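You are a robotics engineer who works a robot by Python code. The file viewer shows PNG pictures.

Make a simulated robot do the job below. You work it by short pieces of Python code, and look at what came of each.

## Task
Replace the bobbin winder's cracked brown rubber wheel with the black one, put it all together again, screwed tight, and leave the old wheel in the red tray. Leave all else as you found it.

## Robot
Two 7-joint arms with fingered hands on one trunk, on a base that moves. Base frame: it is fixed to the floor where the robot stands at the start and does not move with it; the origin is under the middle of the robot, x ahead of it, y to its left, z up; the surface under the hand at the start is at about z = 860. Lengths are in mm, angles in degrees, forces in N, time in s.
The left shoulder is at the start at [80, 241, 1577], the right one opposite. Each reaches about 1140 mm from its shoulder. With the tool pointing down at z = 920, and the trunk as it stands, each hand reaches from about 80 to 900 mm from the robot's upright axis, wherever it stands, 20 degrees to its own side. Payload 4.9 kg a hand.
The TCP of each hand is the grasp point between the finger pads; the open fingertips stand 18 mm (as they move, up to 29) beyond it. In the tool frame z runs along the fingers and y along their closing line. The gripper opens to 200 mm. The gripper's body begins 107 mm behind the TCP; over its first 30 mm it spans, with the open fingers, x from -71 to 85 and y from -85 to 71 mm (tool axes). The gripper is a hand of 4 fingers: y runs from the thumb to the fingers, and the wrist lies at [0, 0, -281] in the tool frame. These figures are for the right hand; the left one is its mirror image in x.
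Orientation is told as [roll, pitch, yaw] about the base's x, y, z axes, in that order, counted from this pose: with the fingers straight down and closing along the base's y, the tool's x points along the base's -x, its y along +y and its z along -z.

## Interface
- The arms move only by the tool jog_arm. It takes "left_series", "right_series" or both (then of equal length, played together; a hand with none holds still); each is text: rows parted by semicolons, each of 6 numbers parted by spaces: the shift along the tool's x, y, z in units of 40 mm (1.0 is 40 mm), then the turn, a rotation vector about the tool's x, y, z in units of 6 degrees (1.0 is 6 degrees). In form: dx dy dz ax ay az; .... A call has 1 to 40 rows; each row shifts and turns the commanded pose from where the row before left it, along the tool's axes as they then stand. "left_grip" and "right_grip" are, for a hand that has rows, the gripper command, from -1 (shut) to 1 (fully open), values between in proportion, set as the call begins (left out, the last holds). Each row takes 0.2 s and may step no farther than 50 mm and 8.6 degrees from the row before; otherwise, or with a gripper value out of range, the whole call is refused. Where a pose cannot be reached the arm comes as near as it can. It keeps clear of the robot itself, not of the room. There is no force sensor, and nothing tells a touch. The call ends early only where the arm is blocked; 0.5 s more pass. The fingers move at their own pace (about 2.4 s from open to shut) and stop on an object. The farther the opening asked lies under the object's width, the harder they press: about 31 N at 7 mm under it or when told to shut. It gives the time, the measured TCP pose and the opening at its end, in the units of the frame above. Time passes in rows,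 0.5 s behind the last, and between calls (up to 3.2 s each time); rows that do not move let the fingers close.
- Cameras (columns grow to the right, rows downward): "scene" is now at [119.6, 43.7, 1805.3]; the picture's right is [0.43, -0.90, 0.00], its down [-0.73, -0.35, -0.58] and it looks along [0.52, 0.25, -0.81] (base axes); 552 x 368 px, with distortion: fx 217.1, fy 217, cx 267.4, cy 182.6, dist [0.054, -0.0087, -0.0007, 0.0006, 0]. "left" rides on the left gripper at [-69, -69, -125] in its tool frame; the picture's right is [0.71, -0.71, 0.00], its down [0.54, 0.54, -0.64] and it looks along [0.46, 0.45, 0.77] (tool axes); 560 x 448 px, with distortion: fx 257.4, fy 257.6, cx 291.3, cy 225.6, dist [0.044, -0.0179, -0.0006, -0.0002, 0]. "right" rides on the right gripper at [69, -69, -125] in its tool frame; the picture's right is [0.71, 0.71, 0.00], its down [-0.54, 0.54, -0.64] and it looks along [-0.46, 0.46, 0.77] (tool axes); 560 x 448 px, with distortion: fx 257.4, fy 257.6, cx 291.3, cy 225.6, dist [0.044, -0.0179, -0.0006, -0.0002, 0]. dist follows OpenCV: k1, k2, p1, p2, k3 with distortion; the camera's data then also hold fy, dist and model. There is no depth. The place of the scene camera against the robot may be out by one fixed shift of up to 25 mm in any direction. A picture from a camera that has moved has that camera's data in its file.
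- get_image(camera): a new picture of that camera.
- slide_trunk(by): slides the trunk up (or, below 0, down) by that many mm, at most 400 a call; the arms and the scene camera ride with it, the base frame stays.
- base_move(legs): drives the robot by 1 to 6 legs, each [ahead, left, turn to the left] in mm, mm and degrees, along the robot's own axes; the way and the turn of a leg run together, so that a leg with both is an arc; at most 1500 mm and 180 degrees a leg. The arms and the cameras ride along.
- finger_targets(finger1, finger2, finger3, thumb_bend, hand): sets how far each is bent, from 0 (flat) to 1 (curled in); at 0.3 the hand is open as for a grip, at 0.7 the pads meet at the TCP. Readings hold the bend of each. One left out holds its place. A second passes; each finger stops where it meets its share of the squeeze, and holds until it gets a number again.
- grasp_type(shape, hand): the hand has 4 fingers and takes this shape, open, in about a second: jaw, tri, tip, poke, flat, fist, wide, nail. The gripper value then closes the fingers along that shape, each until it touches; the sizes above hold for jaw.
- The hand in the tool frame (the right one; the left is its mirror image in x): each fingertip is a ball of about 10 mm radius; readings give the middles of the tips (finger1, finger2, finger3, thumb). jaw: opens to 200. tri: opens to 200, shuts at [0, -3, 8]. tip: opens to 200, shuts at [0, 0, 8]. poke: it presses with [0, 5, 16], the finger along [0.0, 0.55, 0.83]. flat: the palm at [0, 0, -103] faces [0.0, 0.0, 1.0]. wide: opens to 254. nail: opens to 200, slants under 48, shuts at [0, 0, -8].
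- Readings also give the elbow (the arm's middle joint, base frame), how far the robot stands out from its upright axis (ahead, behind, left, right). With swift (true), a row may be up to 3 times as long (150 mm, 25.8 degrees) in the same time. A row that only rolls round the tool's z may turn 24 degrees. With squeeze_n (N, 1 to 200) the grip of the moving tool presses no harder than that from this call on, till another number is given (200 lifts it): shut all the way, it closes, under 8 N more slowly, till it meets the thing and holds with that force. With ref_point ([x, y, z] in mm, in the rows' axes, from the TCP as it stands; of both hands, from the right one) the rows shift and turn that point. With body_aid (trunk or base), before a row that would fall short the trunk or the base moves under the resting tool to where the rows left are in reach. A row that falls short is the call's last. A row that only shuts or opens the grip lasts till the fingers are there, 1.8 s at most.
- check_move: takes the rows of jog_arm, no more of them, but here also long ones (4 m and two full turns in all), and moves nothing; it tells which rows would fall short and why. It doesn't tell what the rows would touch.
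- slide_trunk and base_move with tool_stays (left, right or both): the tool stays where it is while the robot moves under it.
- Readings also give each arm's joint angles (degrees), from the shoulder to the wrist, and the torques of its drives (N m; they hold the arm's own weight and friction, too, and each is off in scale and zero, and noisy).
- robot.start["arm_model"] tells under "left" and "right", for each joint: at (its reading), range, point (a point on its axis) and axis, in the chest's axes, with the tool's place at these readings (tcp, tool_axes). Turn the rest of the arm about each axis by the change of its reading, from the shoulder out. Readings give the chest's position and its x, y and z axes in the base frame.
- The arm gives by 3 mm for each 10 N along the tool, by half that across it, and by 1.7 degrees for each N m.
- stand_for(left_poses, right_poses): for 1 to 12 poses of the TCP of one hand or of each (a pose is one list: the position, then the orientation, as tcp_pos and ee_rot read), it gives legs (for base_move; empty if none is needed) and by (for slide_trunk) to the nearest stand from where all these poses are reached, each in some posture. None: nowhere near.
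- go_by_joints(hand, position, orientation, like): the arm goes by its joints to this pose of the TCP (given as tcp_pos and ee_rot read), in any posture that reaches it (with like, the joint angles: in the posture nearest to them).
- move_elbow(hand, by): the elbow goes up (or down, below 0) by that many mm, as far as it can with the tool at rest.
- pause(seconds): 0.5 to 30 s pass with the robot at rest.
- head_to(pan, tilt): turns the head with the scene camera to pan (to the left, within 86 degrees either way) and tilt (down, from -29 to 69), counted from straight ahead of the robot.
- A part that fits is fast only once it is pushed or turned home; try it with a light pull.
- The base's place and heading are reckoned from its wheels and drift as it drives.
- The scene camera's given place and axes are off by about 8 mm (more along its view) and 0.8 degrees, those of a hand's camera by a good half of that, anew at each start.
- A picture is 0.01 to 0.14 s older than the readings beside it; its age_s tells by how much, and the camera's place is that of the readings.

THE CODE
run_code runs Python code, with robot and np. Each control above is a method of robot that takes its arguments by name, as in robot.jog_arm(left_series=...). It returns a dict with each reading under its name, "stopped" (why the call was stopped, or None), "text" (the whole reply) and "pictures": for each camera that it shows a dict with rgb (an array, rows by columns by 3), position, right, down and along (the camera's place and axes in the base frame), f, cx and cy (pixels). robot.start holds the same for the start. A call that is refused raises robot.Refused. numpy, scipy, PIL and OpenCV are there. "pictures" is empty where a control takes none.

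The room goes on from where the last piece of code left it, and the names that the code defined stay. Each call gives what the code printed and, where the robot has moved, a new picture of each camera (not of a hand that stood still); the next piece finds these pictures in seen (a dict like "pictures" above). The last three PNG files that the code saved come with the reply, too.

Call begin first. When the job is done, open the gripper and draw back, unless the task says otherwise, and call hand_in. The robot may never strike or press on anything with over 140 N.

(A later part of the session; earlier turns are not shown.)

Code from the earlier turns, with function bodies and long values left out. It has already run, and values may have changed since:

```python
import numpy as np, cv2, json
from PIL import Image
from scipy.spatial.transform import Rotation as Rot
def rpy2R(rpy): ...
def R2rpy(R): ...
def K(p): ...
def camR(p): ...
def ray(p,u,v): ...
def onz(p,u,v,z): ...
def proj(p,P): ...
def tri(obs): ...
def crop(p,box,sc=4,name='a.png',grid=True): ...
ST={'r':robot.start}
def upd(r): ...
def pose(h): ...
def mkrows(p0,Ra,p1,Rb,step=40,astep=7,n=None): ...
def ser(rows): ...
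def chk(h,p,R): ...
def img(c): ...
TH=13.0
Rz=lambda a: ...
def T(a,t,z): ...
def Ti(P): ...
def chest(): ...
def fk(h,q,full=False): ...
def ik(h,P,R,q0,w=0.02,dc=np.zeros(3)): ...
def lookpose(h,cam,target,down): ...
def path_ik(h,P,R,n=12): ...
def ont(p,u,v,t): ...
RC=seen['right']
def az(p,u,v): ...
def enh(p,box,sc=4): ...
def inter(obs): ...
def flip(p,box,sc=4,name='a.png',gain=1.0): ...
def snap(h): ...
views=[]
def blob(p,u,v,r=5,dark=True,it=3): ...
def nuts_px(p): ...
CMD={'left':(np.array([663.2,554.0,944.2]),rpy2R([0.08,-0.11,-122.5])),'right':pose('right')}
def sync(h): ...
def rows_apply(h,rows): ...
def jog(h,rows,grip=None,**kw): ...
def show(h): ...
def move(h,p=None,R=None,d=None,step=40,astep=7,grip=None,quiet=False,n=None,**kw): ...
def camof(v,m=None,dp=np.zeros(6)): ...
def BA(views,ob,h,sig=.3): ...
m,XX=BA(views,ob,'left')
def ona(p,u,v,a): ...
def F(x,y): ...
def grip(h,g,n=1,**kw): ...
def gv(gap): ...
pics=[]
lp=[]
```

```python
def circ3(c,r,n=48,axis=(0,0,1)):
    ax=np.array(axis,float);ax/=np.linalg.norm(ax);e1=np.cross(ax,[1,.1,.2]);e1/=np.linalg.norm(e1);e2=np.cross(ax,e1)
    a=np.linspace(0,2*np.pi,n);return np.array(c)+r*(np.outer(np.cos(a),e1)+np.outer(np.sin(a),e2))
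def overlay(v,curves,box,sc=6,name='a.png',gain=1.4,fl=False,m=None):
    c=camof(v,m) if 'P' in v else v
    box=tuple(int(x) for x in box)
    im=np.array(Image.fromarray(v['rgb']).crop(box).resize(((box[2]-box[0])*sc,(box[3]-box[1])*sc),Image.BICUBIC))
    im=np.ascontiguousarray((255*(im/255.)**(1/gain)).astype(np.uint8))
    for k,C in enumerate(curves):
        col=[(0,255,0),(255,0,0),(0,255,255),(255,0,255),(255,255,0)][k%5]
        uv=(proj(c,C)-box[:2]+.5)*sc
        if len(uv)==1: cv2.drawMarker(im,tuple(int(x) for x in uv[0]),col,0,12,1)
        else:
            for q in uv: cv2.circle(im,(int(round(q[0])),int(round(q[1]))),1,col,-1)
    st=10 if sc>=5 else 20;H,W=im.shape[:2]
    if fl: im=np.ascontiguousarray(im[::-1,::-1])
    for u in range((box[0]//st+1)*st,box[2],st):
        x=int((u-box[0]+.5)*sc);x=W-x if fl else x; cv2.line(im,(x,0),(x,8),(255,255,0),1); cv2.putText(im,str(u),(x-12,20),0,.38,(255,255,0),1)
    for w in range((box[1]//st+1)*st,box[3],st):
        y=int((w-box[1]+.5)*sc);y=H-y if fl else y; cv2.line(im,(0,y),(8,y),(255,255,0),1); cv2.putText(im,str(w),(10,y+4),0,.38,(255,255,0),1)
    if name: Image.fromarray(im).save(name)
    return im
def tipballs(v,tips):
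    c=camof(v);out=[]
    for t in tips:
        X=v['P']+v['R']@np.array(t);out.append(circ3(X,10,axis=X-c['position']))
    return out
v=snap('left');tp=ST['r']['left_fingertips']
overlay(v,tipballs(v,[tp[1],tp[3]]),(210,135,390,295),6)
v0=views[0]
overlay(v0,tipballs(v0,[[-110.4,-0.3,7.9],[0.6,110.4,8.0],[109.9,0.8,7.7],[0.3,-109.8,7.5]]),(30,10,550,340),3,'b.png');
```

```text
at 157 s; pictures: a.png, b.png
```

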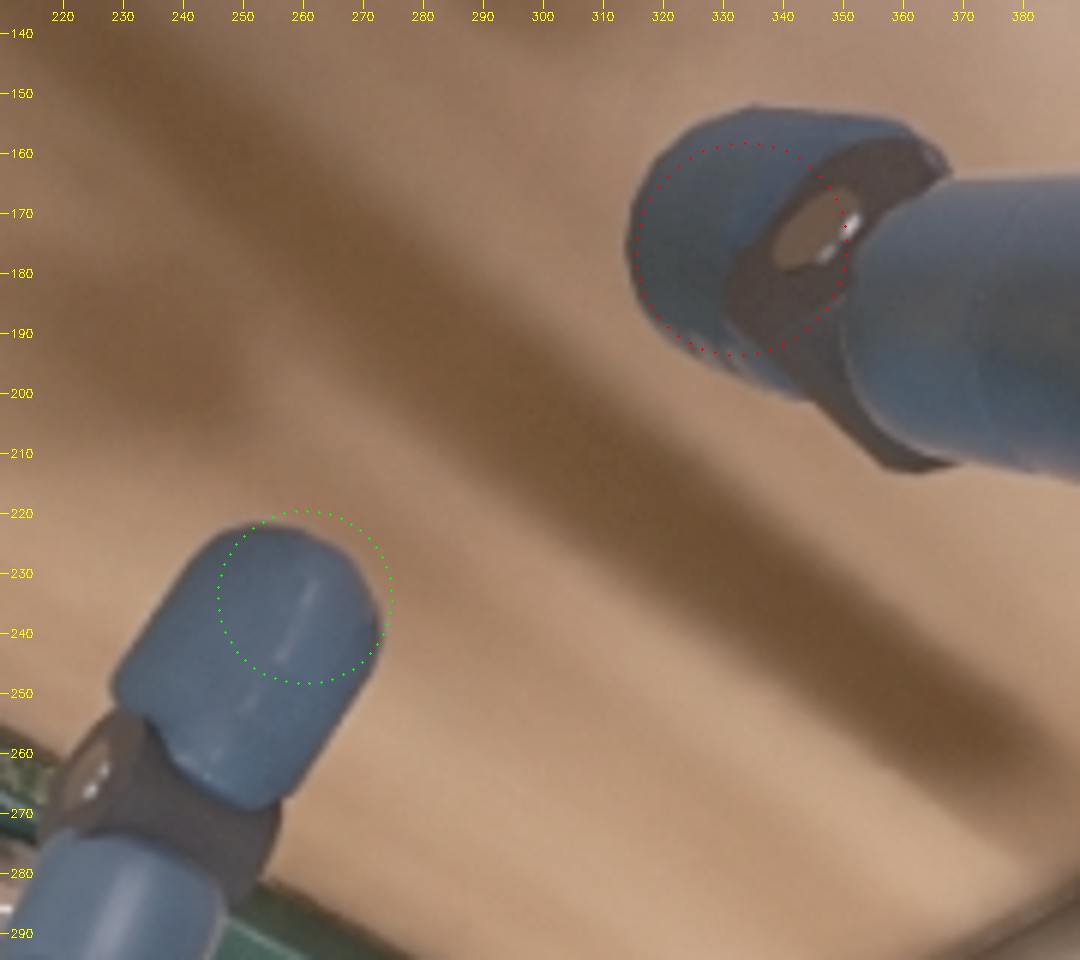

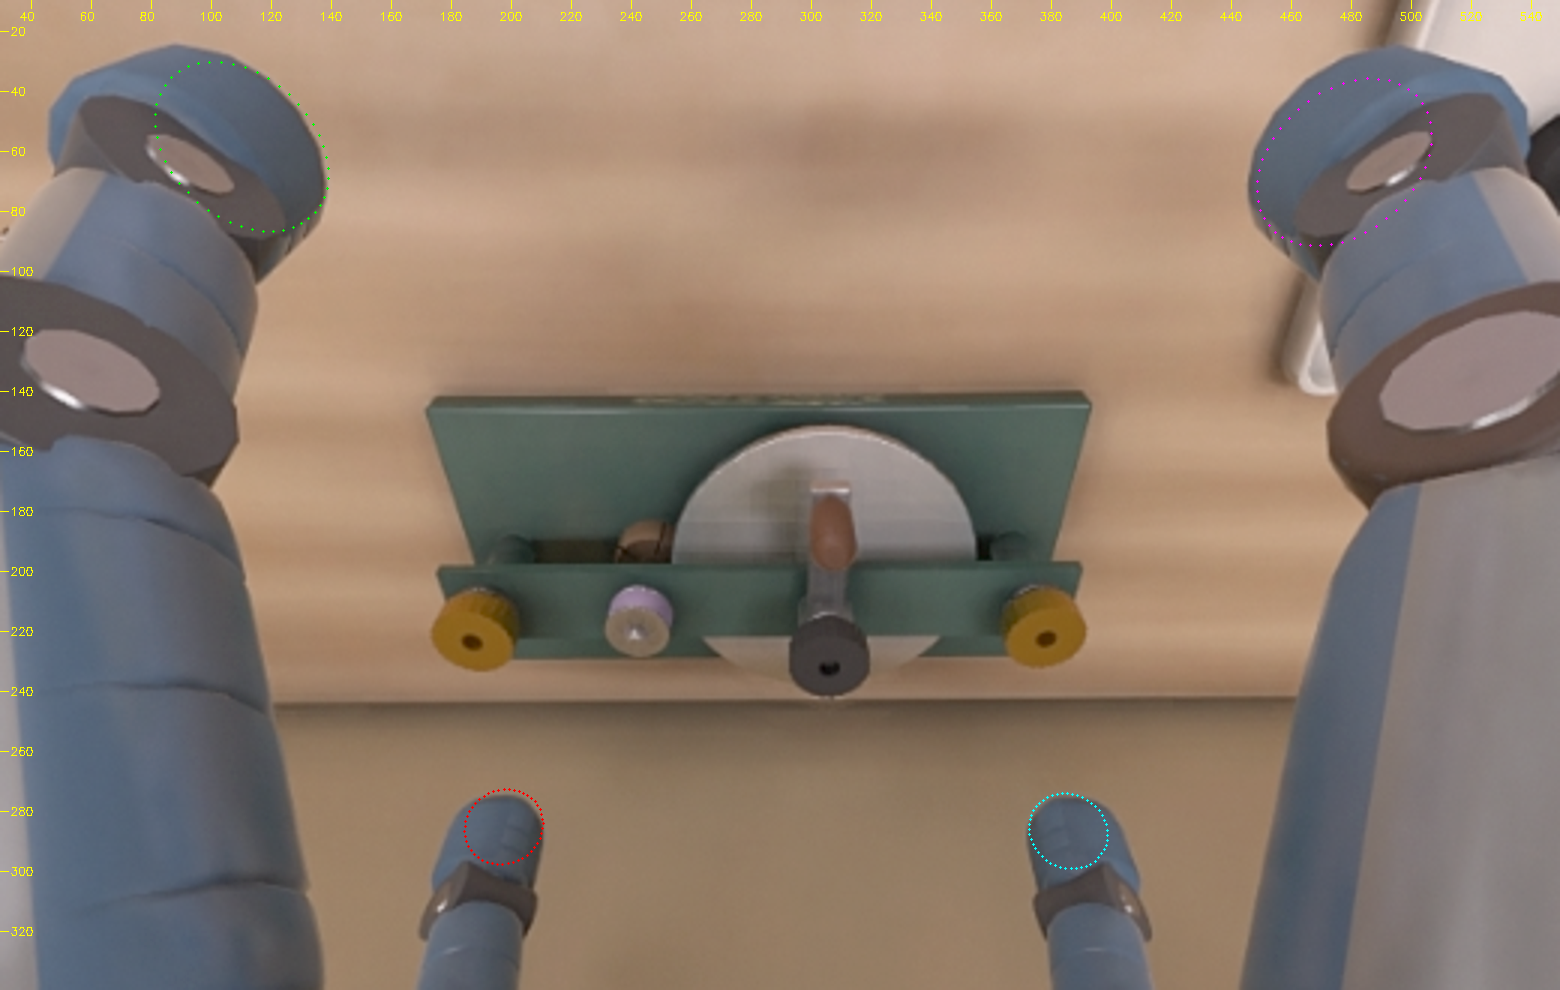

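```python
move('left',T(720,372,920),grip=gv(4)); grip('left',gv(4),3)
move('left',T(851.5,373.5,920)); 
v=snap('left');
for z in (885,876):
    r=move('left',T(851.5,373.5,z),quiet=True)
def probe(h,a,t,z0,z1,st=1,thr=1.3):
    base=None
    for z in np.arange(z0,z1-.01,-st):
        r=move(h,T(a,t,z),quiet=True);tq=np.array(r[h+'_joint torques']);e=r[h+'_tcp_pos'][2]-z
        print('%.1f z %.1f'%(z,r[h+'_tcp_pos'][2]),tq)
        if base is None: base=tq
        if e>thr and tq[1]<base[1]-1.5: break
probe('left',851.5,373.5,874,860)
move('left',T(851.5,373.5,890));print(ST['r']['left_fingertips'])
```

```text
left T [720.3 370.2 919.4] rot [0.0, 0.2, -77.0] err [ 0.3 -1.8 -0.6] gap 15.4 J [ -7  21 -33  70  11 -88  37] t 157.9
left T [852.5 372.1 920. ] rot [0.0, 0.2, -76.9] err [ 1.  -1.4  0. ] gap 3.2 J [-15  42 -29  34  19 -73  31] t 160.7
874.0 z 890.0 [-0.54 35.66  1.78  9.57 -0.56 -0.02  0.29]
873.0 z 889.6 [-0.23 35.63  0.62  9.34 -0.1  -0.11  0.31]
872.0 z 887.2 [-0.97 36.41  0.64  9.78  0.02  0.04  0.53]
871.0 z 887.0 [-0.25 35.66  0.    9.13 -0.07 -0.06  0.37]
870.0 z 886.2 [-1.17 35.3   0.75 10.37 -0.07  0.1   0.45]
869.0 z 885.9 [-0.18 36.15 -0.47  9.55 -0.13 -0.07  0.4 ]
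868.0 z 883.3 [-0.28 36.22  0.03 10.84 -0.14 -0.01  0.51]
867.0 z 883.2 [-1.27 36.58  0.6   9.99  0.07 -0.09  0.38]
866.0 z 883.3 [-1.03 36.45  0.41 10.18  0.05 -0.05  0.31]
865.0 z 883.7 [-0.73 36.27  0.73  9.05 -0.02  0.08  0.41]
864.0 z 882.4 [ 0.17 34.62  0.87 10.44 -0.04 -0.09  0.42]
863.0 z 882.9 [-0.94 35.42  0.85  9.84 -0.06 -0.17  0.43]
862.0 z 881.1 [-0.6  36.59  0.56  9.82 -0.09  0.05  0.49]
861.0 z 881.0 [-0.75 35.41  1.3   9.29 -0.08 -0.06  0.4 ]
860.0 z 881.0 [ 0.24 35.95  0.66  8.47 -0.11 -0.04  0.53]
left T [845.4 373.7 910.2] rot [0.1, -0.1, -76.6] err [-6.1  0.2 20.2] gap 3.2 J [-11  43 -43  34  30 -71  35] t 176.3
[[-143.2, -0.4, -11.0], [0.3, 11.0, 7.9], [145.5, -0.5, -13.2], [0.7, -12.2, 8.0]]
at 176 s; pictures: scene, left
```

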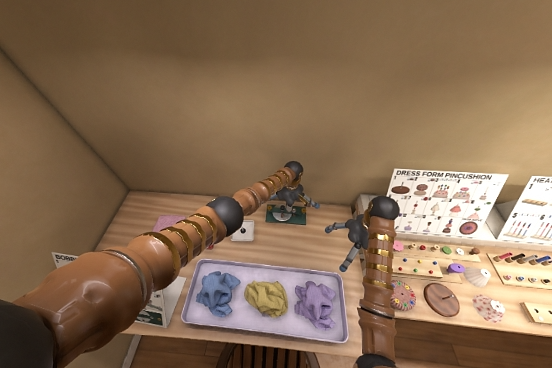

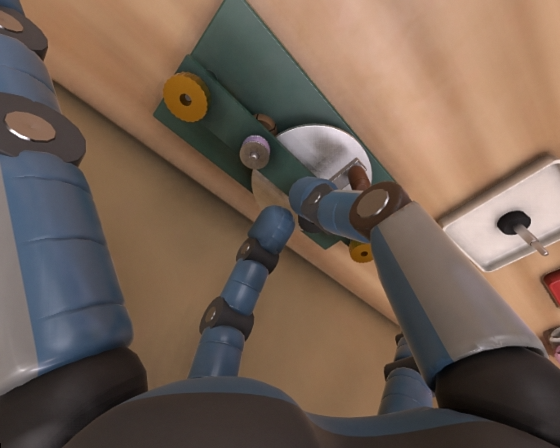

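```python
print(ST['r']['text'][:300]); print([k for k in ST['r']])
sync('left'); move('left',T(820,373,950))
r=upd(robot.slide_trunk(by=-130,tool_stays='both')); show('left'); show('right'); print(r['chest position'],Ti(r['left_elbow']),Ti(r['right_elbow']))
r=chk('left',T(851.5,373.5,856),[0,0,-77])
```

```text
time: 176.3
left_tcp_pos: [739.7, 554.3, 910.2]
left_ee_rot: [0.1, -0.1, -76.6]
left_finger_gap: 3.2
left_shape: tip
left_bend: [0.0, 0.69, 0.0, 0.69]
left_fingertips: [[-143.2, -0.4, -11.0], [0.3, 11.0, 7.9], [145.5, -0.5, -13.2], [0.7, -12.2, 8.0]]
left_joint angles: [-10.7, 43.4, -43.3, 34.2, 29.
['stopped', 'text', 'time', 'left_tcp_pos', 'left_ee_rot', 'left_finger_gap', 'left_shape', 'left_bend', 'left_fingertips', 'left_joint angles', 'left_joint torques', 'left_elbow', 'right_tcp_pos', 'right_ee_rot', 'right_finger_gap', 'right_shape', 'right_bend', 'right_fingertips', 'right_joint angles', 'right_joint torques', 'right_elbow', "left joints allow a turn about the tool's z of", 'trunk travel left (down, up)', 'robot x, y, heading', 'stands out', 'chest position', 'chest axes', 'head pan, tilt', 'pictures']
left T [819.1 373.1 950.2] rot [0.2, 0.0, -76.8] err [-0.9  0.1  0.2] gap 3.2 J [ -4  37 -45  54  25 -82  39] t 177.3
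left T [819.8 372.2 951. ] rot [0.2, 0.1, -76.6] err [-0.2 -0.8  1. ] gap 3.2 J [ -1  37 -46  62  25 -89  41] t 178.8
right T [ 621.4  110.6 1020.3] rot [0.2, 0.0, -16.0] err [1.4 0.6 0.3] gap 200.0 J [  19   -2  -10  116    0 -114  -70] t 178.8
[27.4, 433.3, 1618.2] [ 488.17  623.05 1279.5 ] [ 226.5   177.81 1169.4 ]
every row is in reach
left fingertips at the last pose, as now bent (base frame): [[777.0, 416.0, 866.0], [756.0, 558.0, 847.0], [713.0, 698.0, 868.0], [734.0, 553.0, 847.0]]
at 179 s; pictures: scene, left
```

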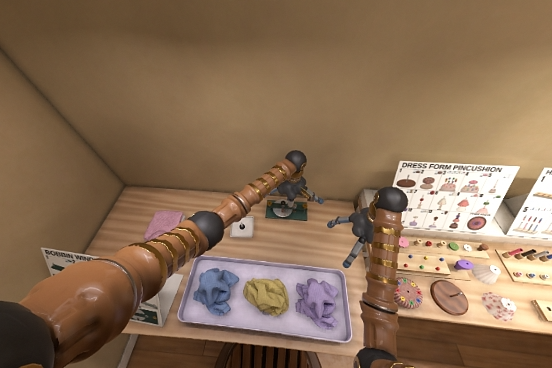

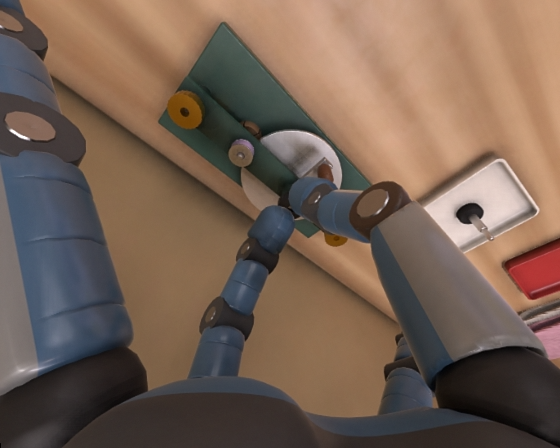

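```python
print(ST['r']['text'][-300:])
sync('right');sync('left')
move('right',T(680,90,960),grip=gv(20))
r=upd(robot.slide_trunk(by=-60,tool_stays='both')); show('left'); show('right'); print(r['chest position'])
sync('right');sync('left')
move('left',T(851,373,900),[0,0,-77])
move('left',T(851,373,876))
if abs(ST['r']['left_tcp_pos'][2]-876)<2: probe('left',851,373,873,860)
move('left',T(851,373,890));print(ST['r']['left_fingertips'])
```

```text
the arm can: row 1
trunk travel left (down, up): [-637.0, 203.0]
robot x, y, heading: [19.2, 434.3, 13.2]
stands out: [770.0, 300.0, 319.0, 422.0]
chest position: [27.4, 433.3, 1618.2]
chest axes: [[0.9726, 0.2323, -0.0038], [-0.2323, 0.9726, 0.0009], [0.0039, 0.0, 1.0]]
head pan, tilt: [4.9, 52.0]
right T [678.6  90.2 960.1] rot [0.2, 0.3, -16.0] err [-1.4  0.2  0.1] gap 156.2 J [  19    4   -9  101    1 -105  -71] t 179.8
left T [819.3 372.2 951. ] rot [0.2, 0.1, -76.6] err [-0.5  0.   0. ] gap 3.2 J [  1  37 -46  70  26 -97  42] t 181.4
right T [678.   90.4 961.4] rot [0.3, 0.1, -16.0] err [-2.   0.4  1.4] gap 33.4 J [  19    6   -9  108    1 -113  -70] t 181.4
[27.9, 434.0, 1560.1]
left T [852.  374.  899.8] rot [0.0, 0.1, -77.2] err [ 1.   1.  -0.2] gap 3.2 J [ -4  41 -44  54  27 -86  38] t 183.0
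left T [851.4 372.7 875.1] rot [0.0, 0.1, -77.2] err [ 0.4 -0.3 -0.9] gap 3.2 J [ -5  42 -44  50  28 -83  37] t 183.7
873.0 z 871.1 [-0.72 32.9   3.87 12.18 -0.05  0.05  0.47]
872.0 z 871.1 [-1.21 33.37  3.02 11.37 -0.04  0.16  0.46]
871.0 z 870.4 [-0.68 33.4   3.59 12.27 -0.04  0.02  0.56]
870.0 z 868.8 [ 0.14 33.94  4.75 11.28 -0.06 -0.02  0.51]
869.0 z 868.5 [-1.03 32.51  3.52 11.22 -0.19  0.18  0.44]
868.0 z 868.4 [-1.67 30.39  3.3  10.06 -0.06  0.17  0.38]
867.0 z 868.3 [-0.95 30.76  3.42 10.83  0.23  0.03  0.39]
866.0 z 868.2 [-1.43 28.43  2.46  9.11  0.32  0.26  0.41]
left T [850.5 374.5 888.8] rot [0.2, -0.1, -77.2] err [-0.5  1.5 -1.2] gap 5.2 J [ -4  41 -44  53  27 -85  37] t 188.4
[[-143.2, -0.4, -11.0], [0.8, 12.0, 7.9], [145.5, -0.5, -13.2], [0.2, -12.4, 8.4]]
at 188 s; pictures: scene, right, left
```

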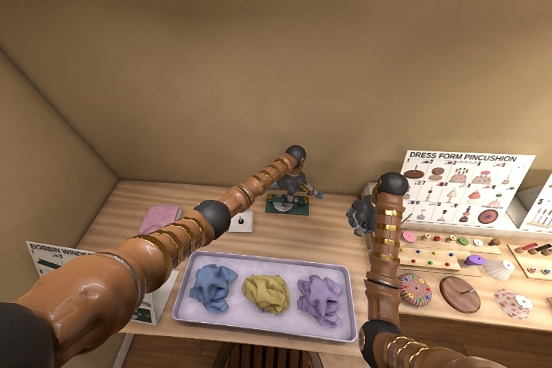

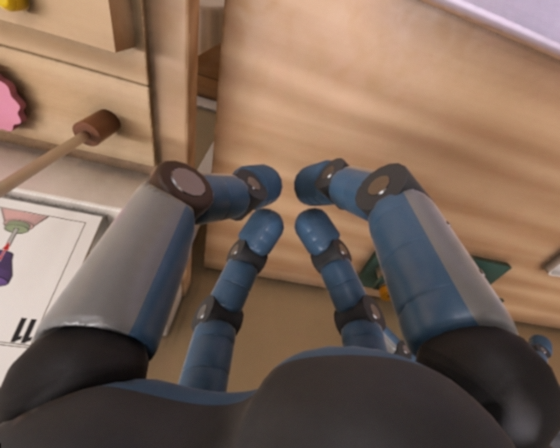

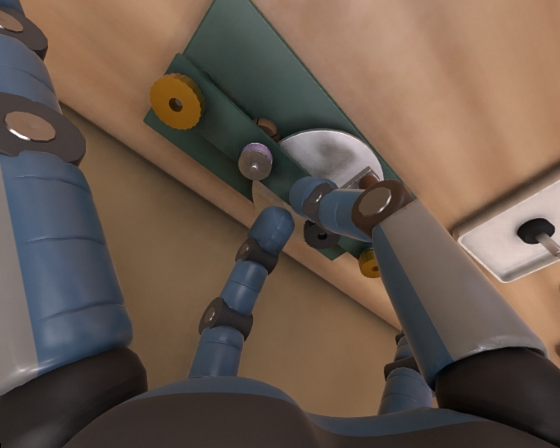

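```python
print('rod',Ti(onz(seen['right'],97,127,870)),Ti(tri([(seen['right'],97,127),(RC,32,67)])[0]))
grip('left',gv(46));grip('left',gv(46),2)
move('left',T(850.5,373,856),step=15)
v=snap('left')
grip('left',-1,squeeze_n=25);grip('left',-1,2); show('left');print(ST['r']['left_fingertips'],ST['r']['left_joint torques'])
v1=snap('left')
r=move('left',d=[-4,0,0]);print(r['left_fingertips'],r['left_joint torques'])
v2=snap('left')
Image.fromarray(np.hstack([x['rgb'][:,60:500] for x in (v,v1,v2)])).save('a.png')
```

```text
rod [698.69 -65.36 870.  ] [695.61 -61.79 877.53]
left T [852.2 372.7 854.6] rot [0.0, 0.2, -77.2] err [ 1.7 -0.3 -1.4] gap 45.4 J [ -7  42 -43  46  27 -80  36] t 190.9
left T [851.3 373.8 854.5] rot [0.0, 0.0, -77.1] err [ 0.8  0.8 -1.5] gap 23.6 J [ -7  42 -43  46  27 -80  36] t 194.0
[[-128.2, 0.0, -0.4], [0.1, 20.6, 8.9], [124.2, -0.3, 2.9], [-0.2, -20.3, 7.0]] [-1.3, 35.92, 4.81, 14.45, 0.3, 0.43, 0.4]
left T [849.4 374.  855.8] rot [0.4, 0.0, -77.2] err [ 2.9  1.  -0.2] gap 23.2 J [ -6  41 -43  48  27 -80  36] t 194.6
[[-128.2, 0.0, -0.4], [-0.3, 20.9, 7.9], [124.3, 1.3, 1.8], [-0.2, -20.3, 7.0]] [-3.98, 30.46, 2.67, 12.46, 2.22, -1.54, 0.56]
at 195 s; pictures: scene, left, a.png
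```

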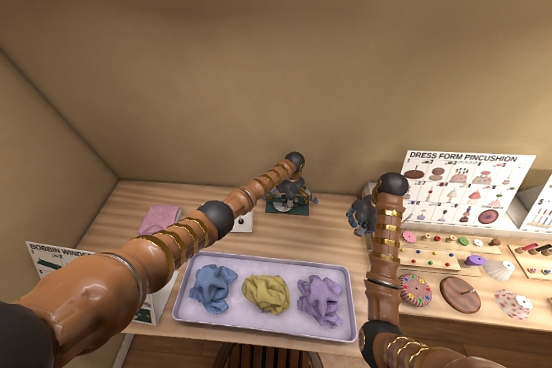

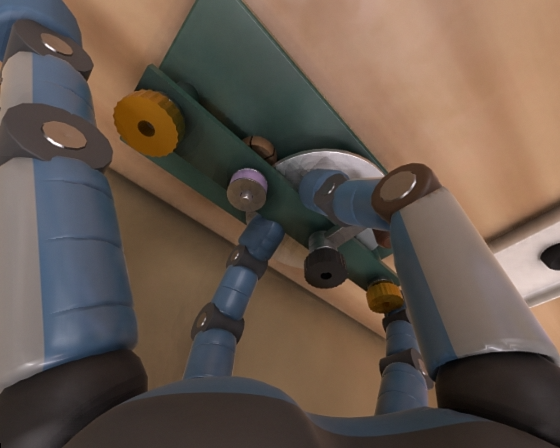

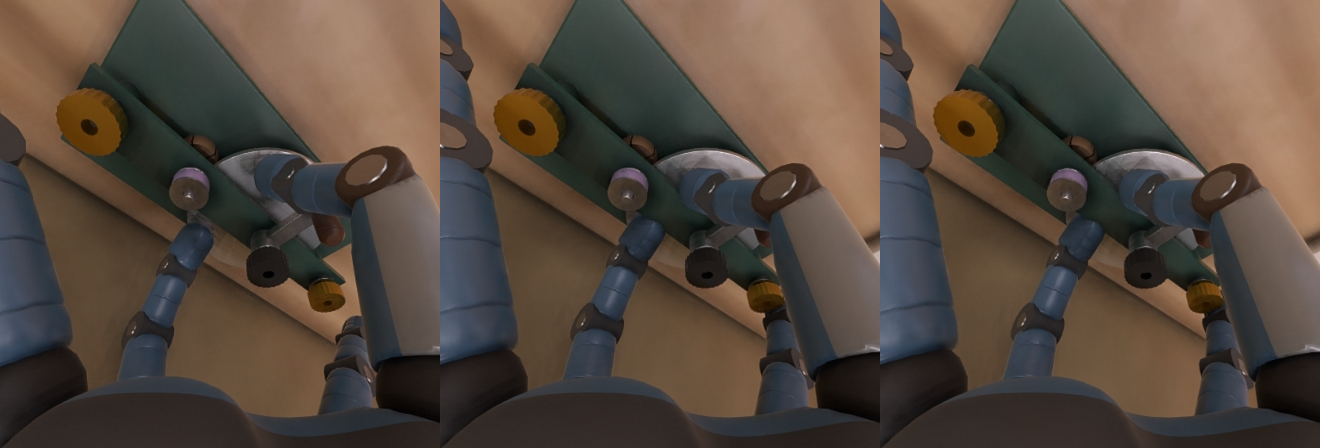

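```python
for i in range(4):
    r=move('left',d=[-2,0,0]);tq=r['left_joint torques'];print(r['left_fingertips'],tq,np.hypot(tq[4],tq[5])/.29)
    if np.hypot(tq[4],tq[5])/.29>22: break
v3=snap('left')
Image.fromarray(np.hstack([x['rgb'][:,60:500] for x in (v1,v3)])).save('a.png')
```

```text
left T [850.4 373.3 855.2] rot [0.6, 0.0, -77.3] err [ 5.9  0.3 -0.8] gap 22.6 J [ -6  40 -43  48  26 -80  36] t 195.2
[[-128.2, 0.0, -0.4], [0.3, 21.6, 9.0], [124.3, 1.3, 1.8], [-0.4, -18.8, 6.5]] [-5.15, 27.8, 2.18, 13.76, 2.86, -1.88, 0.47] 11.801972869598725
left T [847.9 373.7 856.2] rot [0.6, -0.1, -77.3] err [5.4 0.7 0.2] gap 22.3 J [ -6  40 -43  49  26 -81  36] t 195.6
[[-128.2, 0.0, -0.4], [0.3, 21.6, 9.0], [123.4, 1.7, 1.6], [0.4, -19.0, 6.0]] [-5.0, 27.1, 2.57, 13.21, 2.86, -2.23, 0.55] 12.505646762612821
left T [846.7 375.2 857. ] rot [0.7, 0.0, -77.3] err [6.2 2.2 1. ] gap 22.2 J [ -6  40 -43  50  26 -81  37] t 196.1
[[-128.2, 0.0, -0.4], [0.2, 22.5, 8.9], [121.9, 1.4, 2.2], [-0.2, -18.0, 5.7]] [-6.44, 26.29, 1.59, 11.55, 3.27, -2.65, 0.6] 14.513677996610593
left T [845.2 373.2 858.7] rot [0.6, -0.1, -77.2] err [6.7 0.2 2.7] gap 22.9 J [ -5  40 -43  50  26 -82  37] t 196.8
[[-127.8, 0.7, 1.2], [0.4, 24.7, 10.1], [118.8, -0.2, 4.3], [-0.1, -9.8, 1.7]] [-6.26, 22.9, 1.59, 10.95, 2.91, -2.47, 0.32] 13.161848082487971
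at 197 s; pictures: scene, left, a.png
```

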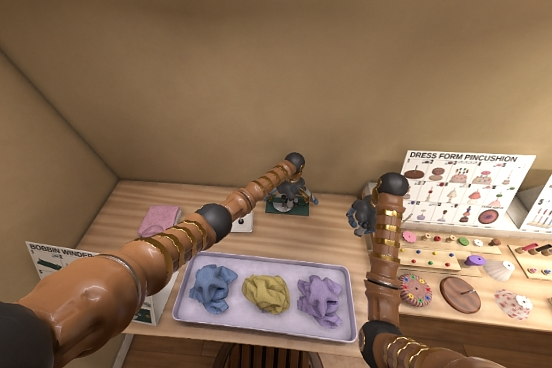

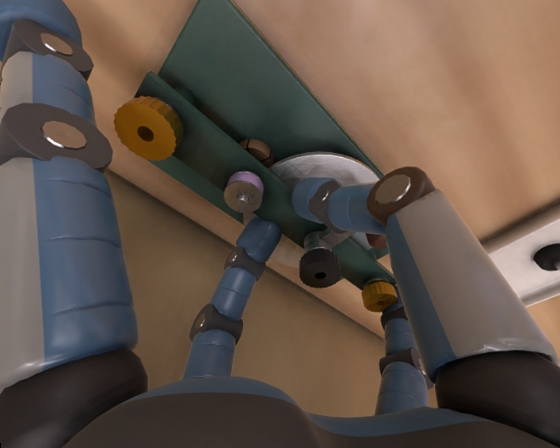

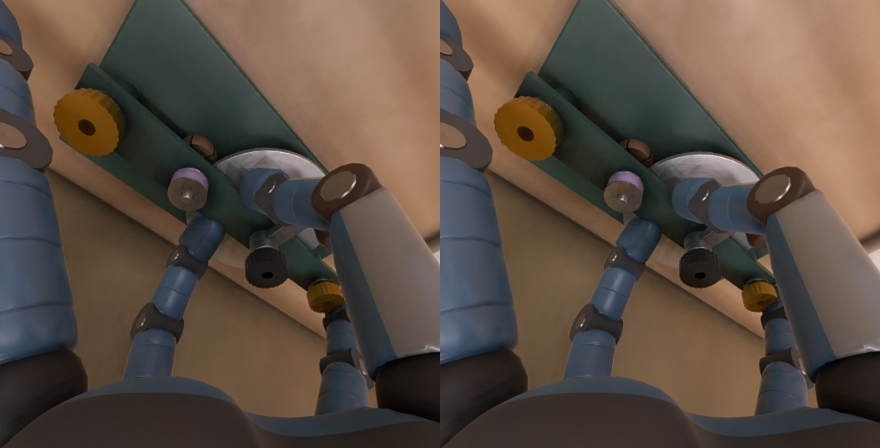

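```python
move('left',T(848,373,857))
grip('left',gv(46));grip('left',gv(46),2)
move('left',T(848,373,905),step=20)
move('left',T(800,385,935),[0,0,-100])
v=snap('left')
cur=[circ3(XX['nR'],13),circ3(XX['nL'],13),circ3(XX['kn'],12.5)]+[np.array([XX[k]]) for k in('cFR','cFL','cBR','cBL')]
overlay(v,cur,(140,100,420,300),5,fl=True);
```

```text
left T [849.9 373.6 861.6] rot [0.2, -0.1, -76.8] err [1.9 0.6 4.6] gap 22.7 J [ -6  41 -43  48  27 -81  37] t 197.6
left T [848.4 374.7 903.4] rot [0.1, 0.1, -77.1] err [ 0.4  1.7 -1.6] gap 45.3 J [ -3  41 -45  57  27 -88  38] t 201.0
left T [800.8 385.6 934.9] rot [0.4, -0.1, -100.1] err [ 0.8  0.6 -0.1] gap 45.3 J [  5  35 -51  73  26 -96  20] t 202.2
at 202 s; pictures: scene, left, a.png
```

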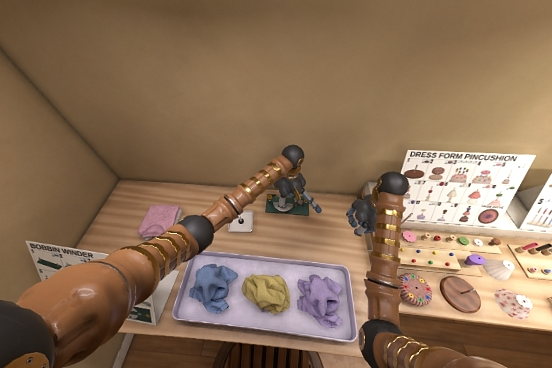

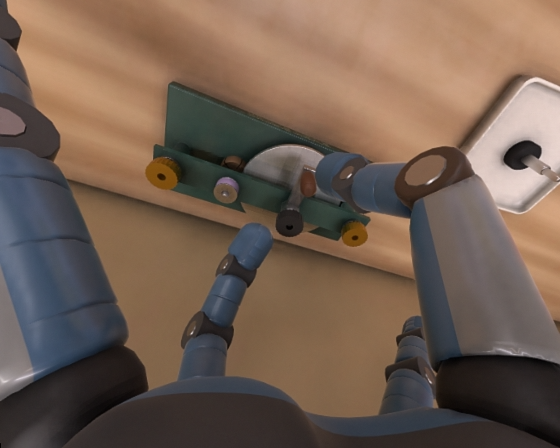

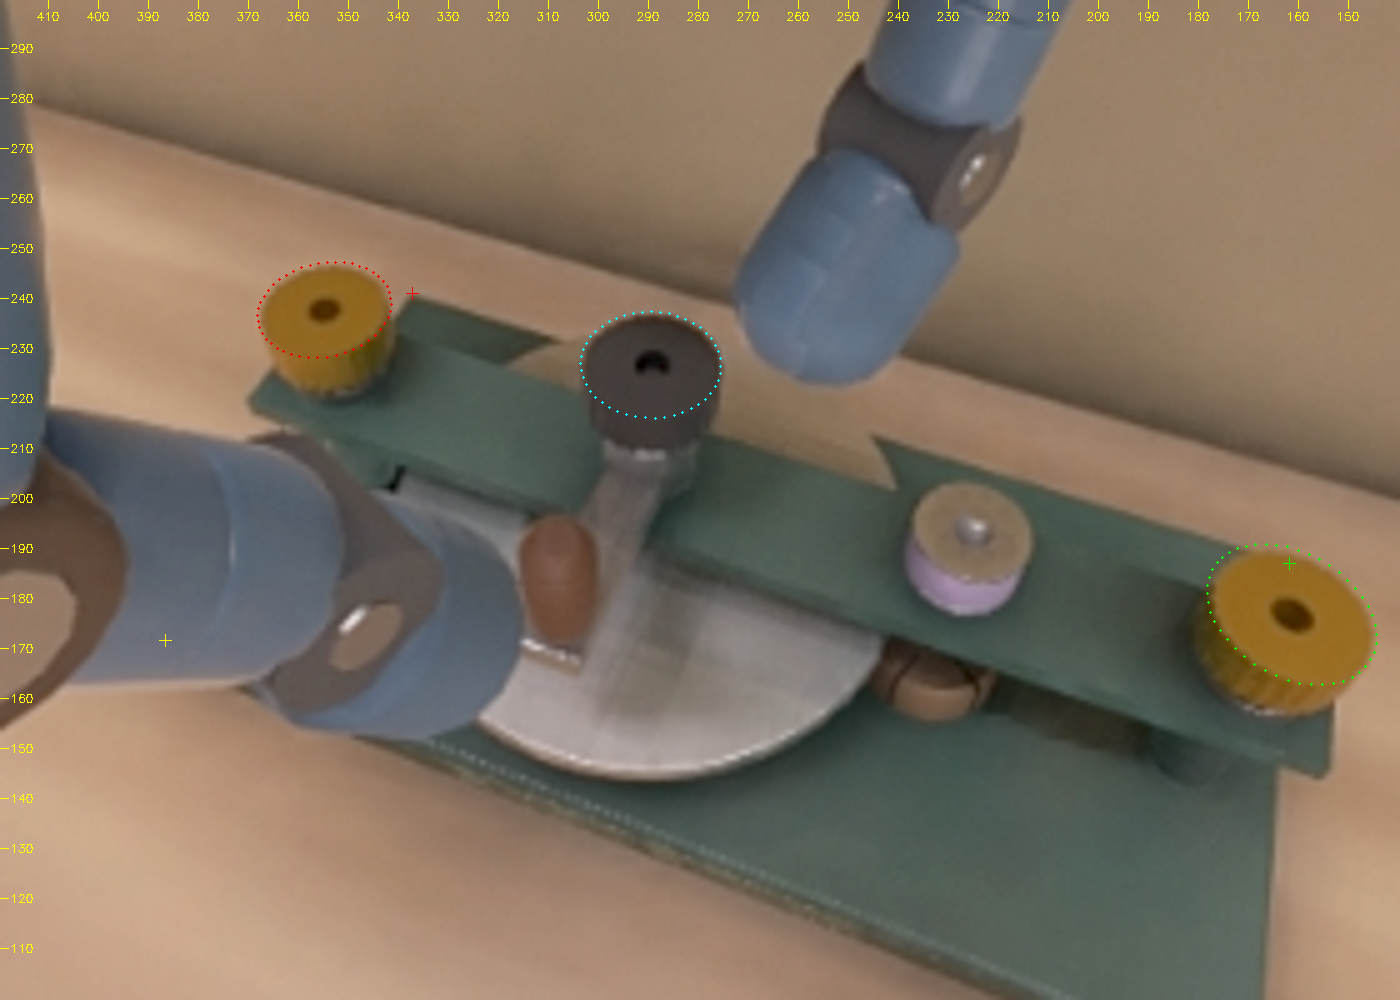

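```python
Rt=lambda yaw,tilt: Rz(TH)@Rot.from_euler('y',-tilt,degrees=True).as_matrix()@Rz(-TH)@rpy2R([0,0,yaw])
print(Ti(Rt(-16,30)[:,2]))
move('right',T(640,110,970),Rt(-16,35))
r=upd(robot.slide_trunk(by=-90,tool_stays='both')); show('left'); show('right'); print(r['chest position'],Ti(r['left_elbow']),Ti(r['right_elbow']))
sync('left');sync('right')
move('left',T(740,400,950),[0,0,-77])
for b in (0.58,0.6,0.62,0.64,0.66):
    r=upd(robot.finger_targets(finger2=b,thumb_bend=b,hand='left'));print(b,r['left_finger_gap'],r['left_fingertips'],r['left_bend'],r['time'])
```

```text
[ 0.5   0.   -0.87]
right T [642.8 111.3 967.6] rot [19.0, -30.0, -20.8] err [ 2.8  1.3 -2.4] gap 19.5 J [ 15 -21   0 127   9 -72 -75] t 204.3
left T [800.7 386.1 935. ] rot [0.3, -0.1, -99.9] err [0.7 1.1 0. ] gap 45.3 J [   6   38  -50   82   30 -106   22] t 206.2
right T [640.8 110.3 968.3] rot [19.0, -30.0, -20.8] err [ 0.8  0.3 -1.7] gap 19.5 J [ 14 -18   0 137   8 -85 -73] t 206.2
[28.2, 433.6, 1471.5] [ 496.41  662.31 1135.9 ] [ 105.8   200.44 1030.8 ]
left T [739.1 399.5 949.3] rot [-0.4, 0.1, -77.1] err [-0.9 -0.5 -0.7] gap 45.3 J [   7   30  -46   94   23 -114   44] t 207.6
0.58 138.3 [[-146.1, -0.3, -13.3], [0.1, 41.4, 7.9], [146.4, 0.0, -12.8], [0.5, -41.5, 8.3]] [0.0, 0.57, 0.0, 0.58] 208.5
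0.6 136.6 [[-146.1, -0.3, -13.3], [0.3, 35.1, 8.4], [146.4, 0.0, -12.8], [-0.4, -34.9, 9.0]] [0.0, 0.6, 0.0, 0.6] 209.4
0.62 135.6 [[-146.1, -0.3, -13.3], [0.5, 29.1, 7.6], [146.4, 0.0, -12.8], [0.2, -30.2, 9.1]] [0.0, 0.62, 0.0, 0.62] 210.3
0.64 134.5 [[-146.1, -0.3, -13.3], [-0.6, 24.5, 8.3], [146.4, 0.0, -12.8], [-0.9, -25.2, 8.8]] [0.0, 0.64, 0.0, 0.64] 211.2
0.66 133.5 [[-146.1, -0.3, -13.3], [0.3, 20.0, 8.2], [146.4, 0.0, -12.8], [0.2, -18.8, 9.9]] [0.0, 0.66, 0.0, 0.66] 212.1
at 212 s; pictures: scene, right, left
```

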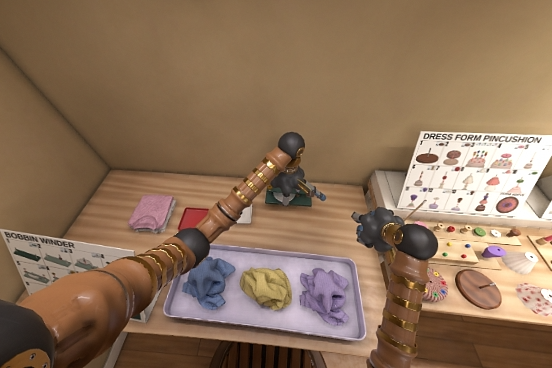

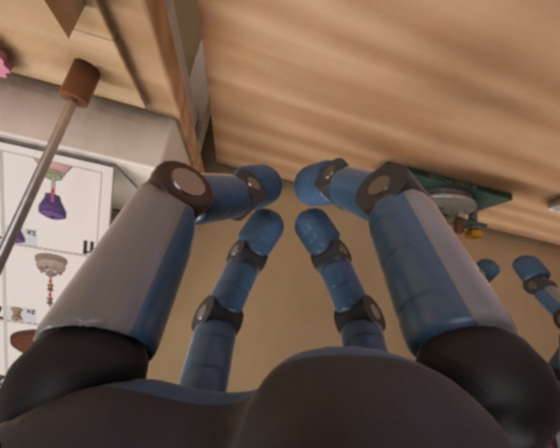

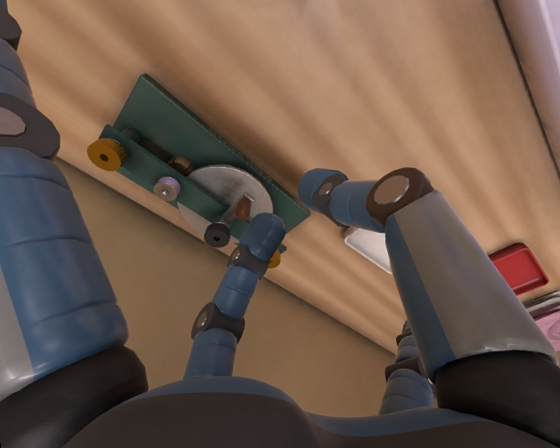

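```python
r=upd(robot.move_elbow(hand='left',by=70)); show('left'); print(Ti(r['left_elbow']))
def fing(h='left',**k):
    r=upd(robot.finger_targets(hand=h,**k)); return r
def tips(h='left'):
    r=ST['r'];print('tips',r[h+'_fingertips'],'tq',r[h+'_joint torques'])
def Y(phi): return rpy2R([0,0,phi+TH])
fing(finger1=0.1,finger2=.61,thumb_bend=.61,finger3=.59);fing(finger3=.59);tips()
move('left',T(760,402,940),Y(180))
KN=Ti(XX['kn']);NR=Ti(XX['nR']);NL=Ti(XX['nL'])
move('left',T(KN[0],KN[1],925),Y(180))
move('left',T(KN[0],KN[1],905),Y(180))
v=snap('left');overlay(v,[circ3(XX['kn'],12.5),np.array([T(KN[0],KN[1],z) for z in range(884,905,2)])],(200,130,390,300),6);
```

```text
left T [738.8 399.9 949.6] rot [-0.2, 0.2, -77.1] err [-1.2 -0.1 -0.4] gap 133.5 J [  21   46  -75   95   45 -104   61] t 213.6
[ 512.25  744.24 1162.6 ]
tips [[-138.9, 0.5, -9.7], [-0.3, 31.9, 8.0], [39.1, -0.1, 10.5], [-0.2, -31.9, 8.0]] tq [-1.43, 25.26, 9.26, 9.89, 0.09, 0.11, 0.31]
left T [760.4 400.9 937.2] rot [-0.3, -0.2, -167.1] err [ 0.4 -1.1 -2.8] gap 129.1 J [ 22  59 -89  90  59 -91 -23] t 219.8
left T [850.3 401.6 924.1] rot [0.1, -0.2, -167.4] err [ 0.3 -0.7 -0.9] gap 129.2 J [ 15  62 -85  72  62 -86 -34] t 221.1
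left T [849.4 401.  903.1] rot [0.1, -0.2, -167.4] err [-0.7 -1.3 -1.9] gap 129.2 J [ 14  61 -86  70  61 -83 -35] t 221.8
at 222 s; pictures: scene, left, a.png
```

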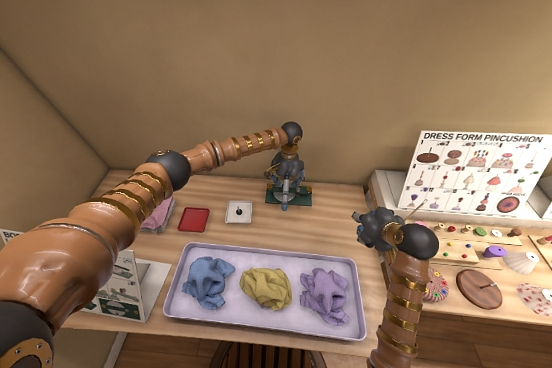

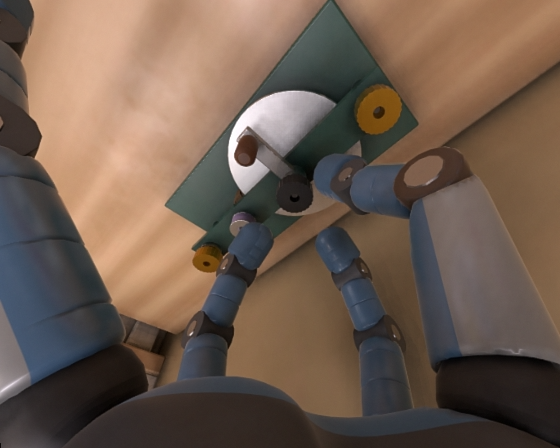

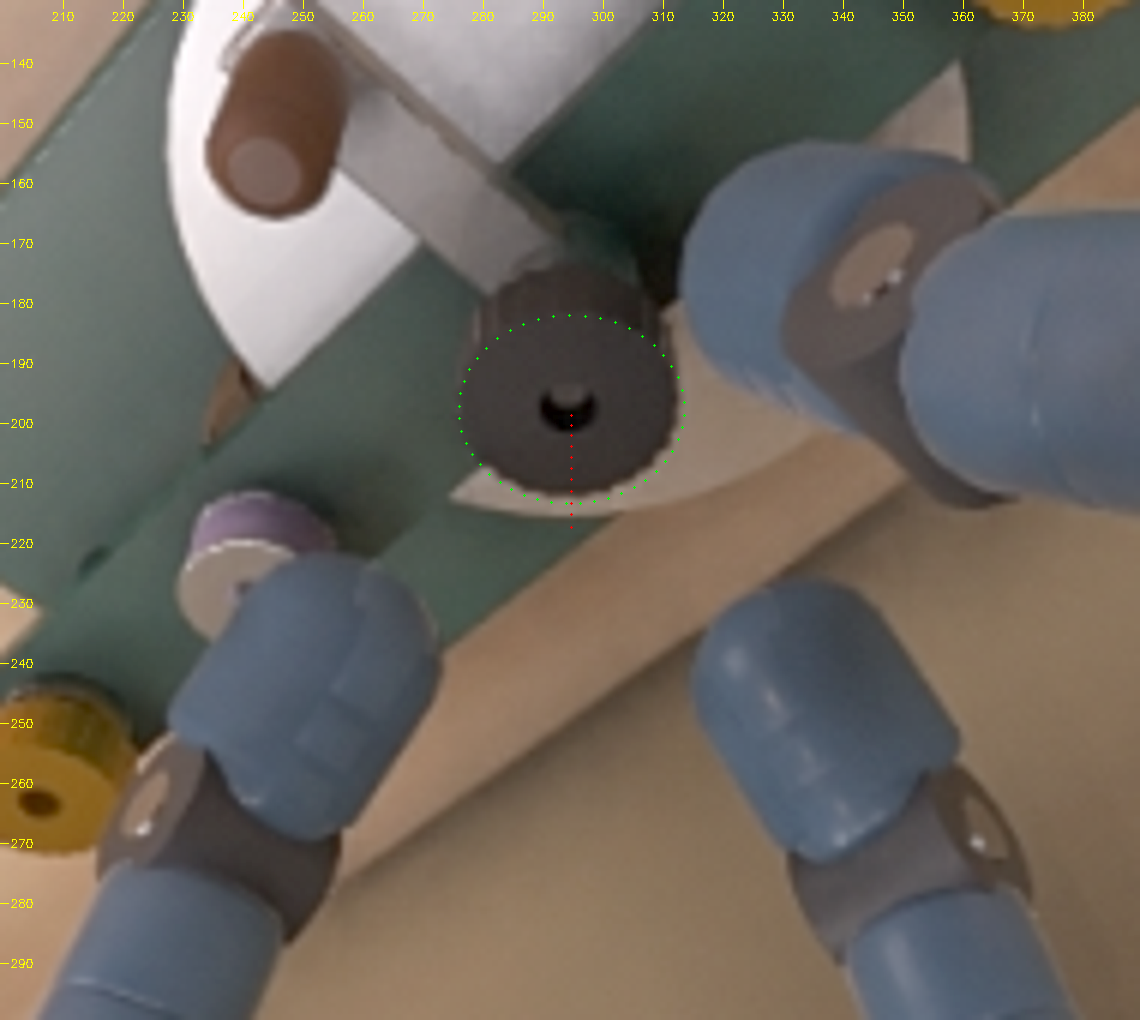

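```python
def filt(h,k):
    P,R=pose(h);p,r=CMD[h]
    if np.linalg.norm(P-p)>6: print('!! big error',Ti(P-p));return
    CMD[h]=(p+k*(P-p),Rot.from_rotvec(k*Rot.from_matrix(R@r.T).as_rotvec()).as_matrix()@r)
def fmove(h,*a,k=.35,**kw):
    r=move(h,*a,**kw)
    if not r.get('stopped'): filt(h,k)
    return r
def turn(h,deg,dz=0,step=12,**kw):
    # deg>0: anticlockwise seen from above (tool pointing down)
    n=int(np.ceil(abs(deg)/step));rows=[[0,0,-dz/n/40,0,0,-deg/n/6]]*n
    return jog(h,rows,**kw)
filt('left',.7)
fmove('left',T(KN[0],KN[1],903),Y(150))
fmove('left',T(KN[0],KN[1],900),Y(128))
fmove('left',T(KN[0],KN[1],885.5),Y(128),step=10)
fmove('left',T(KN[0],KN[1],885.5),Y(128))
v0=snap('left');tips()
fing(finger2=.7,thumb_bend=.7);upd(robot.pause(seconds=.5));show('left');tips()
v1=snap('left')
for i in range(3):
    turn('left',8);show('left');tips()
v2=snap('left')
Image.fromarray(np.hstack([cv2.resize(x['rgb'][100:300,170:420],None,fx=2,fy=2,interpolation=cv2.INTER_CUBIC) for x in (v0,v1,v2)])).save('a.png')
```

```text
left T [851.7 403.1 903. ] rot [-0.1, -0.3, 163.0] err [1.7 0.8 0. ] gap 129.2 J [ 14  63 -90  70  64 -81 -63] t 223.3
left T [850.5 402.9 898.5] rot [-0.1, 0.1, 141.2] err [ 0.5  0.6 -1.5] gap 129.2 J [ 14  64 -92  70  65 -80 -84] t 224.5
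left T [850.3 402.7 885. ] rot [-0.1, 0.0, 141.3] err [ 0.2  0.3 -0.5] gap 129.2 J [ 14  64 -92  68  66 -78 -85] t 225.3
left T [850.3 402.1 885. ] rot [0.0, 0.0, 140.9] err [ 0.2 -0.2 -0.5] gap 129.2 J [ 14  64 -92  68  66 -78 -85] t 225.8
tips [[-138.9, 0.5, -9.7], [-0.3, 31.9, 8.0], [38.1, 0.3, 9.3], [-0.2, -31.9, 8.0]] tq [-0.76, 34.55, 10.78, 5.28, -0.13, -0.16, 0.43]
left T [853.6 404.3 887.3] rot [-0.1, 0.0, 140.8] err [3.5 2.1 2. ] gap 126.3 J [ 14  64 -92  68  66 -78 -86] t 227.6
tips [[-138.9, 0.5, -9.7], [-0.1, 24.8, 14.2], [38.1, 0.3, 9.3], [-0.5, -12.7, 9.1]] tq [-5.26, 28.17, 9.83, 8.83, 2.41, -0.04, 0.42]
left T [854.  404.1 887.3] rot [-0.3, 0.1, 148.7] err [3.9 1.9 2. ] gap 126.3 J [ 14  63 -91  68  65 -79 -78] t 228.1
tips [[-138.9, 0.5, -9.7], [-2.1, 25.5, 13.4], [38.1, 0.3, 9.3], [-0.5, -12.7, 9.1]] tq [-4.82, 28.67, 9.46, 8.19, 2.07, -0.1, 0.43]
left T [853.6 404.6 887.4] rot [-0.2, -0.2, 156.9] err [3.5 2.3 2.1] gap 126.6 J [ 14  62 -90  68  64 -80 -70] t 228.6
tips [[-138.9, 0.5, -9.7], [-2.8, 25.3, 13.5], [38.1, 0.3, 9.3], [-0.5, -12.7, 9.1]] tq [-5.61, 27.63, 9.89, 9.53, 2.74, -0.04, 0.51]
left T [852.2 405.2 888. ] rot [-0.1, 0.3, 164.9] err [2.1 2.9 2.7] gap 126.4 J [ 14  62 -90  68  64 -80 -62] t 229.1
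tips [[-138.9, 0.5, -9.7], [-2.8, 25.3, 13.5], [38.1, 0.3, 9.3], [-0.5, -12.7, 9.1]] tq [-5.42, 27.89, 9.97, 9.48, 2.17, 0.38, 0.47]
at 229 s; pictures: scene, left, a.png
```

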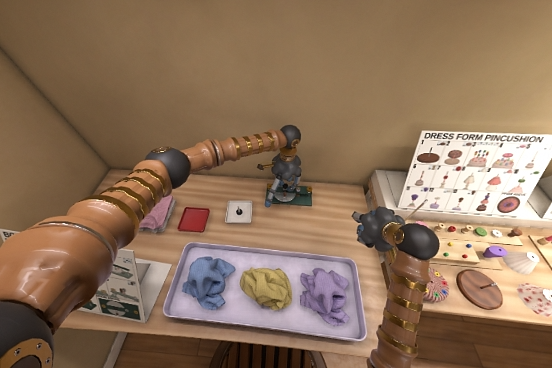

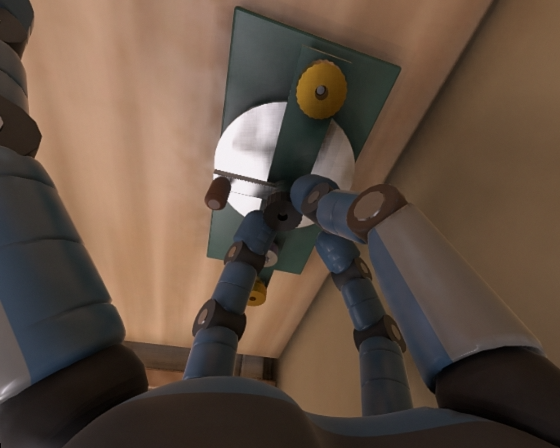

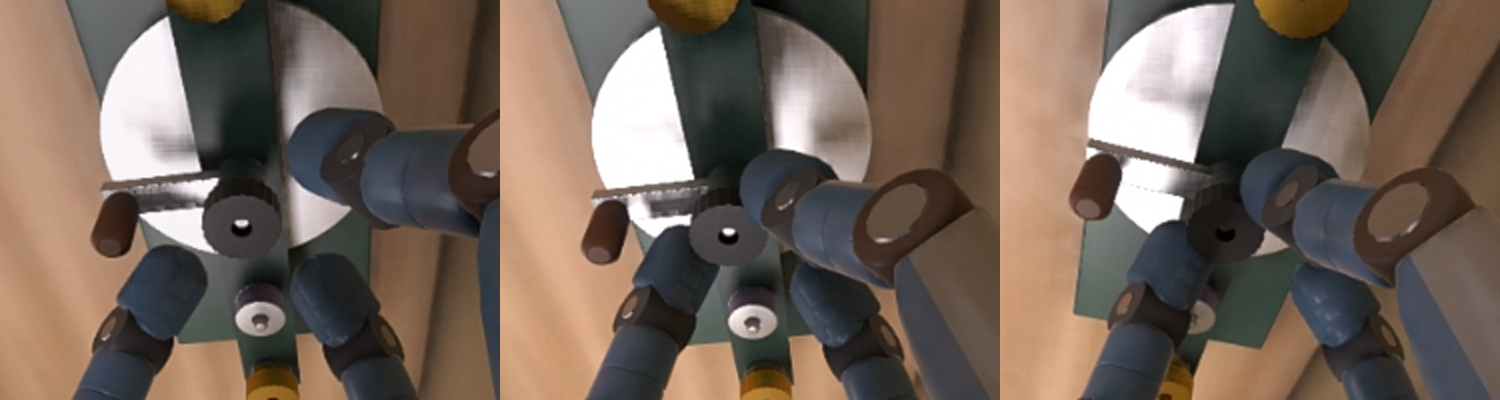

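```python
fing(finger2=.61,thumb_bend=.61);show('left');tips()
fmove('left',T(KN[0],KN[1],886.5),Y(128))
fmove('left',T(KN[0],KN[1],886.5),Y(128))
for b in (.64,.655,.665):
    fing(finger2=b,thumb_bend=b);show('left');tips()
v1=snap('left')
for i in range(3):
    turn('left',8);show('left');tips()
v2=snap('left')
Image.fromarray(np.hstack([cv2.resize(x['rgb'][150:270,220:360],None,fx=5,fy=5,interpolation=cv2.INTER_CUBIC) for x in (v1,v2)])).save('a.png')
```

```text
left T [849.9 402.2 885.2] rot [0.1, 0.2, 164.9] err [-0.2 -0.  -0.1] gap 129.3 J [ 14  62 -90  68  64 -80 -62] t 230.4
tips [[-138.9, 0.5, -9.7], [0.4, 35.1, 10.8], [38.1, 0.3, 9.3], [0.0, -33.1, 8.2]] tq [-0.67, 33.64, 10.9, 5.38, -0.15, -0.05, 0.52]
left T [850.4 402.4 887.2] rot [0.1, -0.1, 140.7] err [0.4 0.1 0.7] gap 129.2 J [ 14  64 -93  68  66 -78 -86] t 231.6
left T [850.4 402.5 887.3] rot [0.2, -0.1, 140.7] err [0.4 0.2 0.8] gap 129.2 J [ 14  64 -93  68  66 -78 -85] t 231.9
left T [850.3 402.4 887.3] rot [0.2, -0.1, 140.8] err [0.1 0.  0.5] gap 127.9 J [ 14  64 -93  68  66 -78 -85] t 232.8
tips [[-138.9, 0.5, -9.7], [0.1, 25.2, 9.6], [38.1, 0.3, 9.3], [0.1, -25.2, 7.3]] tq [-0.38, 34.12, 10.85, 5.52, -0.24, -0.04, 0.36]
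left T [850.4 402.5 887.3] rot [0.2, -0.1, 140.8] err [0.3 0.1 0.5] gap 127.2 J [ 14  64 -93  68  66 -78 -85] t 233.7
tips [[-138.9, 0.5, -9.7], [0.0, 23.3, 8.7], [38.1, 0.3, 9.3], [0.3, -22.5, 8.0]] tq [-0.53, 33.72, 11.39, 5.04, -0.2, 0.0, 0.43]
left T [850.3 402.4 886.7] rot [0.2, -0.2, 140.8] err [ 0.1  0.  -0.1] gap 126.9 J [ 14  64 -93  68  66 -78 -85] t 235.0
tips [[-138.9, 0.5, -9.7], [0.1, 20.2, 7.4], [38.1, 0.3, 9.3], [-0.1, -20.4, 8.1]] tq [0.34, 34.78, 11.86, 5.98, -0.27, -0.23, 0.38]
left T [850.6 402.5 887.7] rot [-0.1, 0.1, 149.4] err [0.5 0.1 0.9] gap 127.0 J [ 14  63 -92  68  65 -79 -77] t 235.6
tips [[-138.9, 0.5, -9.7], [-0.9, 20.1, 9.0], [38.1, 0.3, 9.3], [0.5, -18.7, 9.4]] tq [-0.56, 33.95, 10.55, 4.73, -0.52, -0.14, 0.37]
left T [850.  402.2 887.7] rot [-0.2, 0.0, 156.9] err [-0.2 -0.2  0.9] gap 127.0 J [ 14  63 -90  68  64 -80 -70] t 236.1
tips [[-138.9, 0.5, -9.7], [-0.6, 19.2, 8.1], [38.1, 0.3, 9.3], [-0.2, -20.0, 8.9]] tq [-0.61, 33.29, 12.03, 5.81, -0.17, -0.11, 0.51]
left T [850.1 402.6 887.8] rot [-0.2, -0.1, 164.9] err [-0.   0.2  1. ] gap 127.0 J [ 14  62 -89  68  63 -80 -62] t 236.6
tips [[-138.9, 0.5, -9.7], [-0.6, 19.2, 8.1], [38.1, 0.3, 9.3], [-0.2, -20.0, 8.9]] tq [-1.53, 33.18, 11.05, 5.51, -0.12, -0.16, 0.46]
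at 237 s; pictures: scene, left, a.png
```

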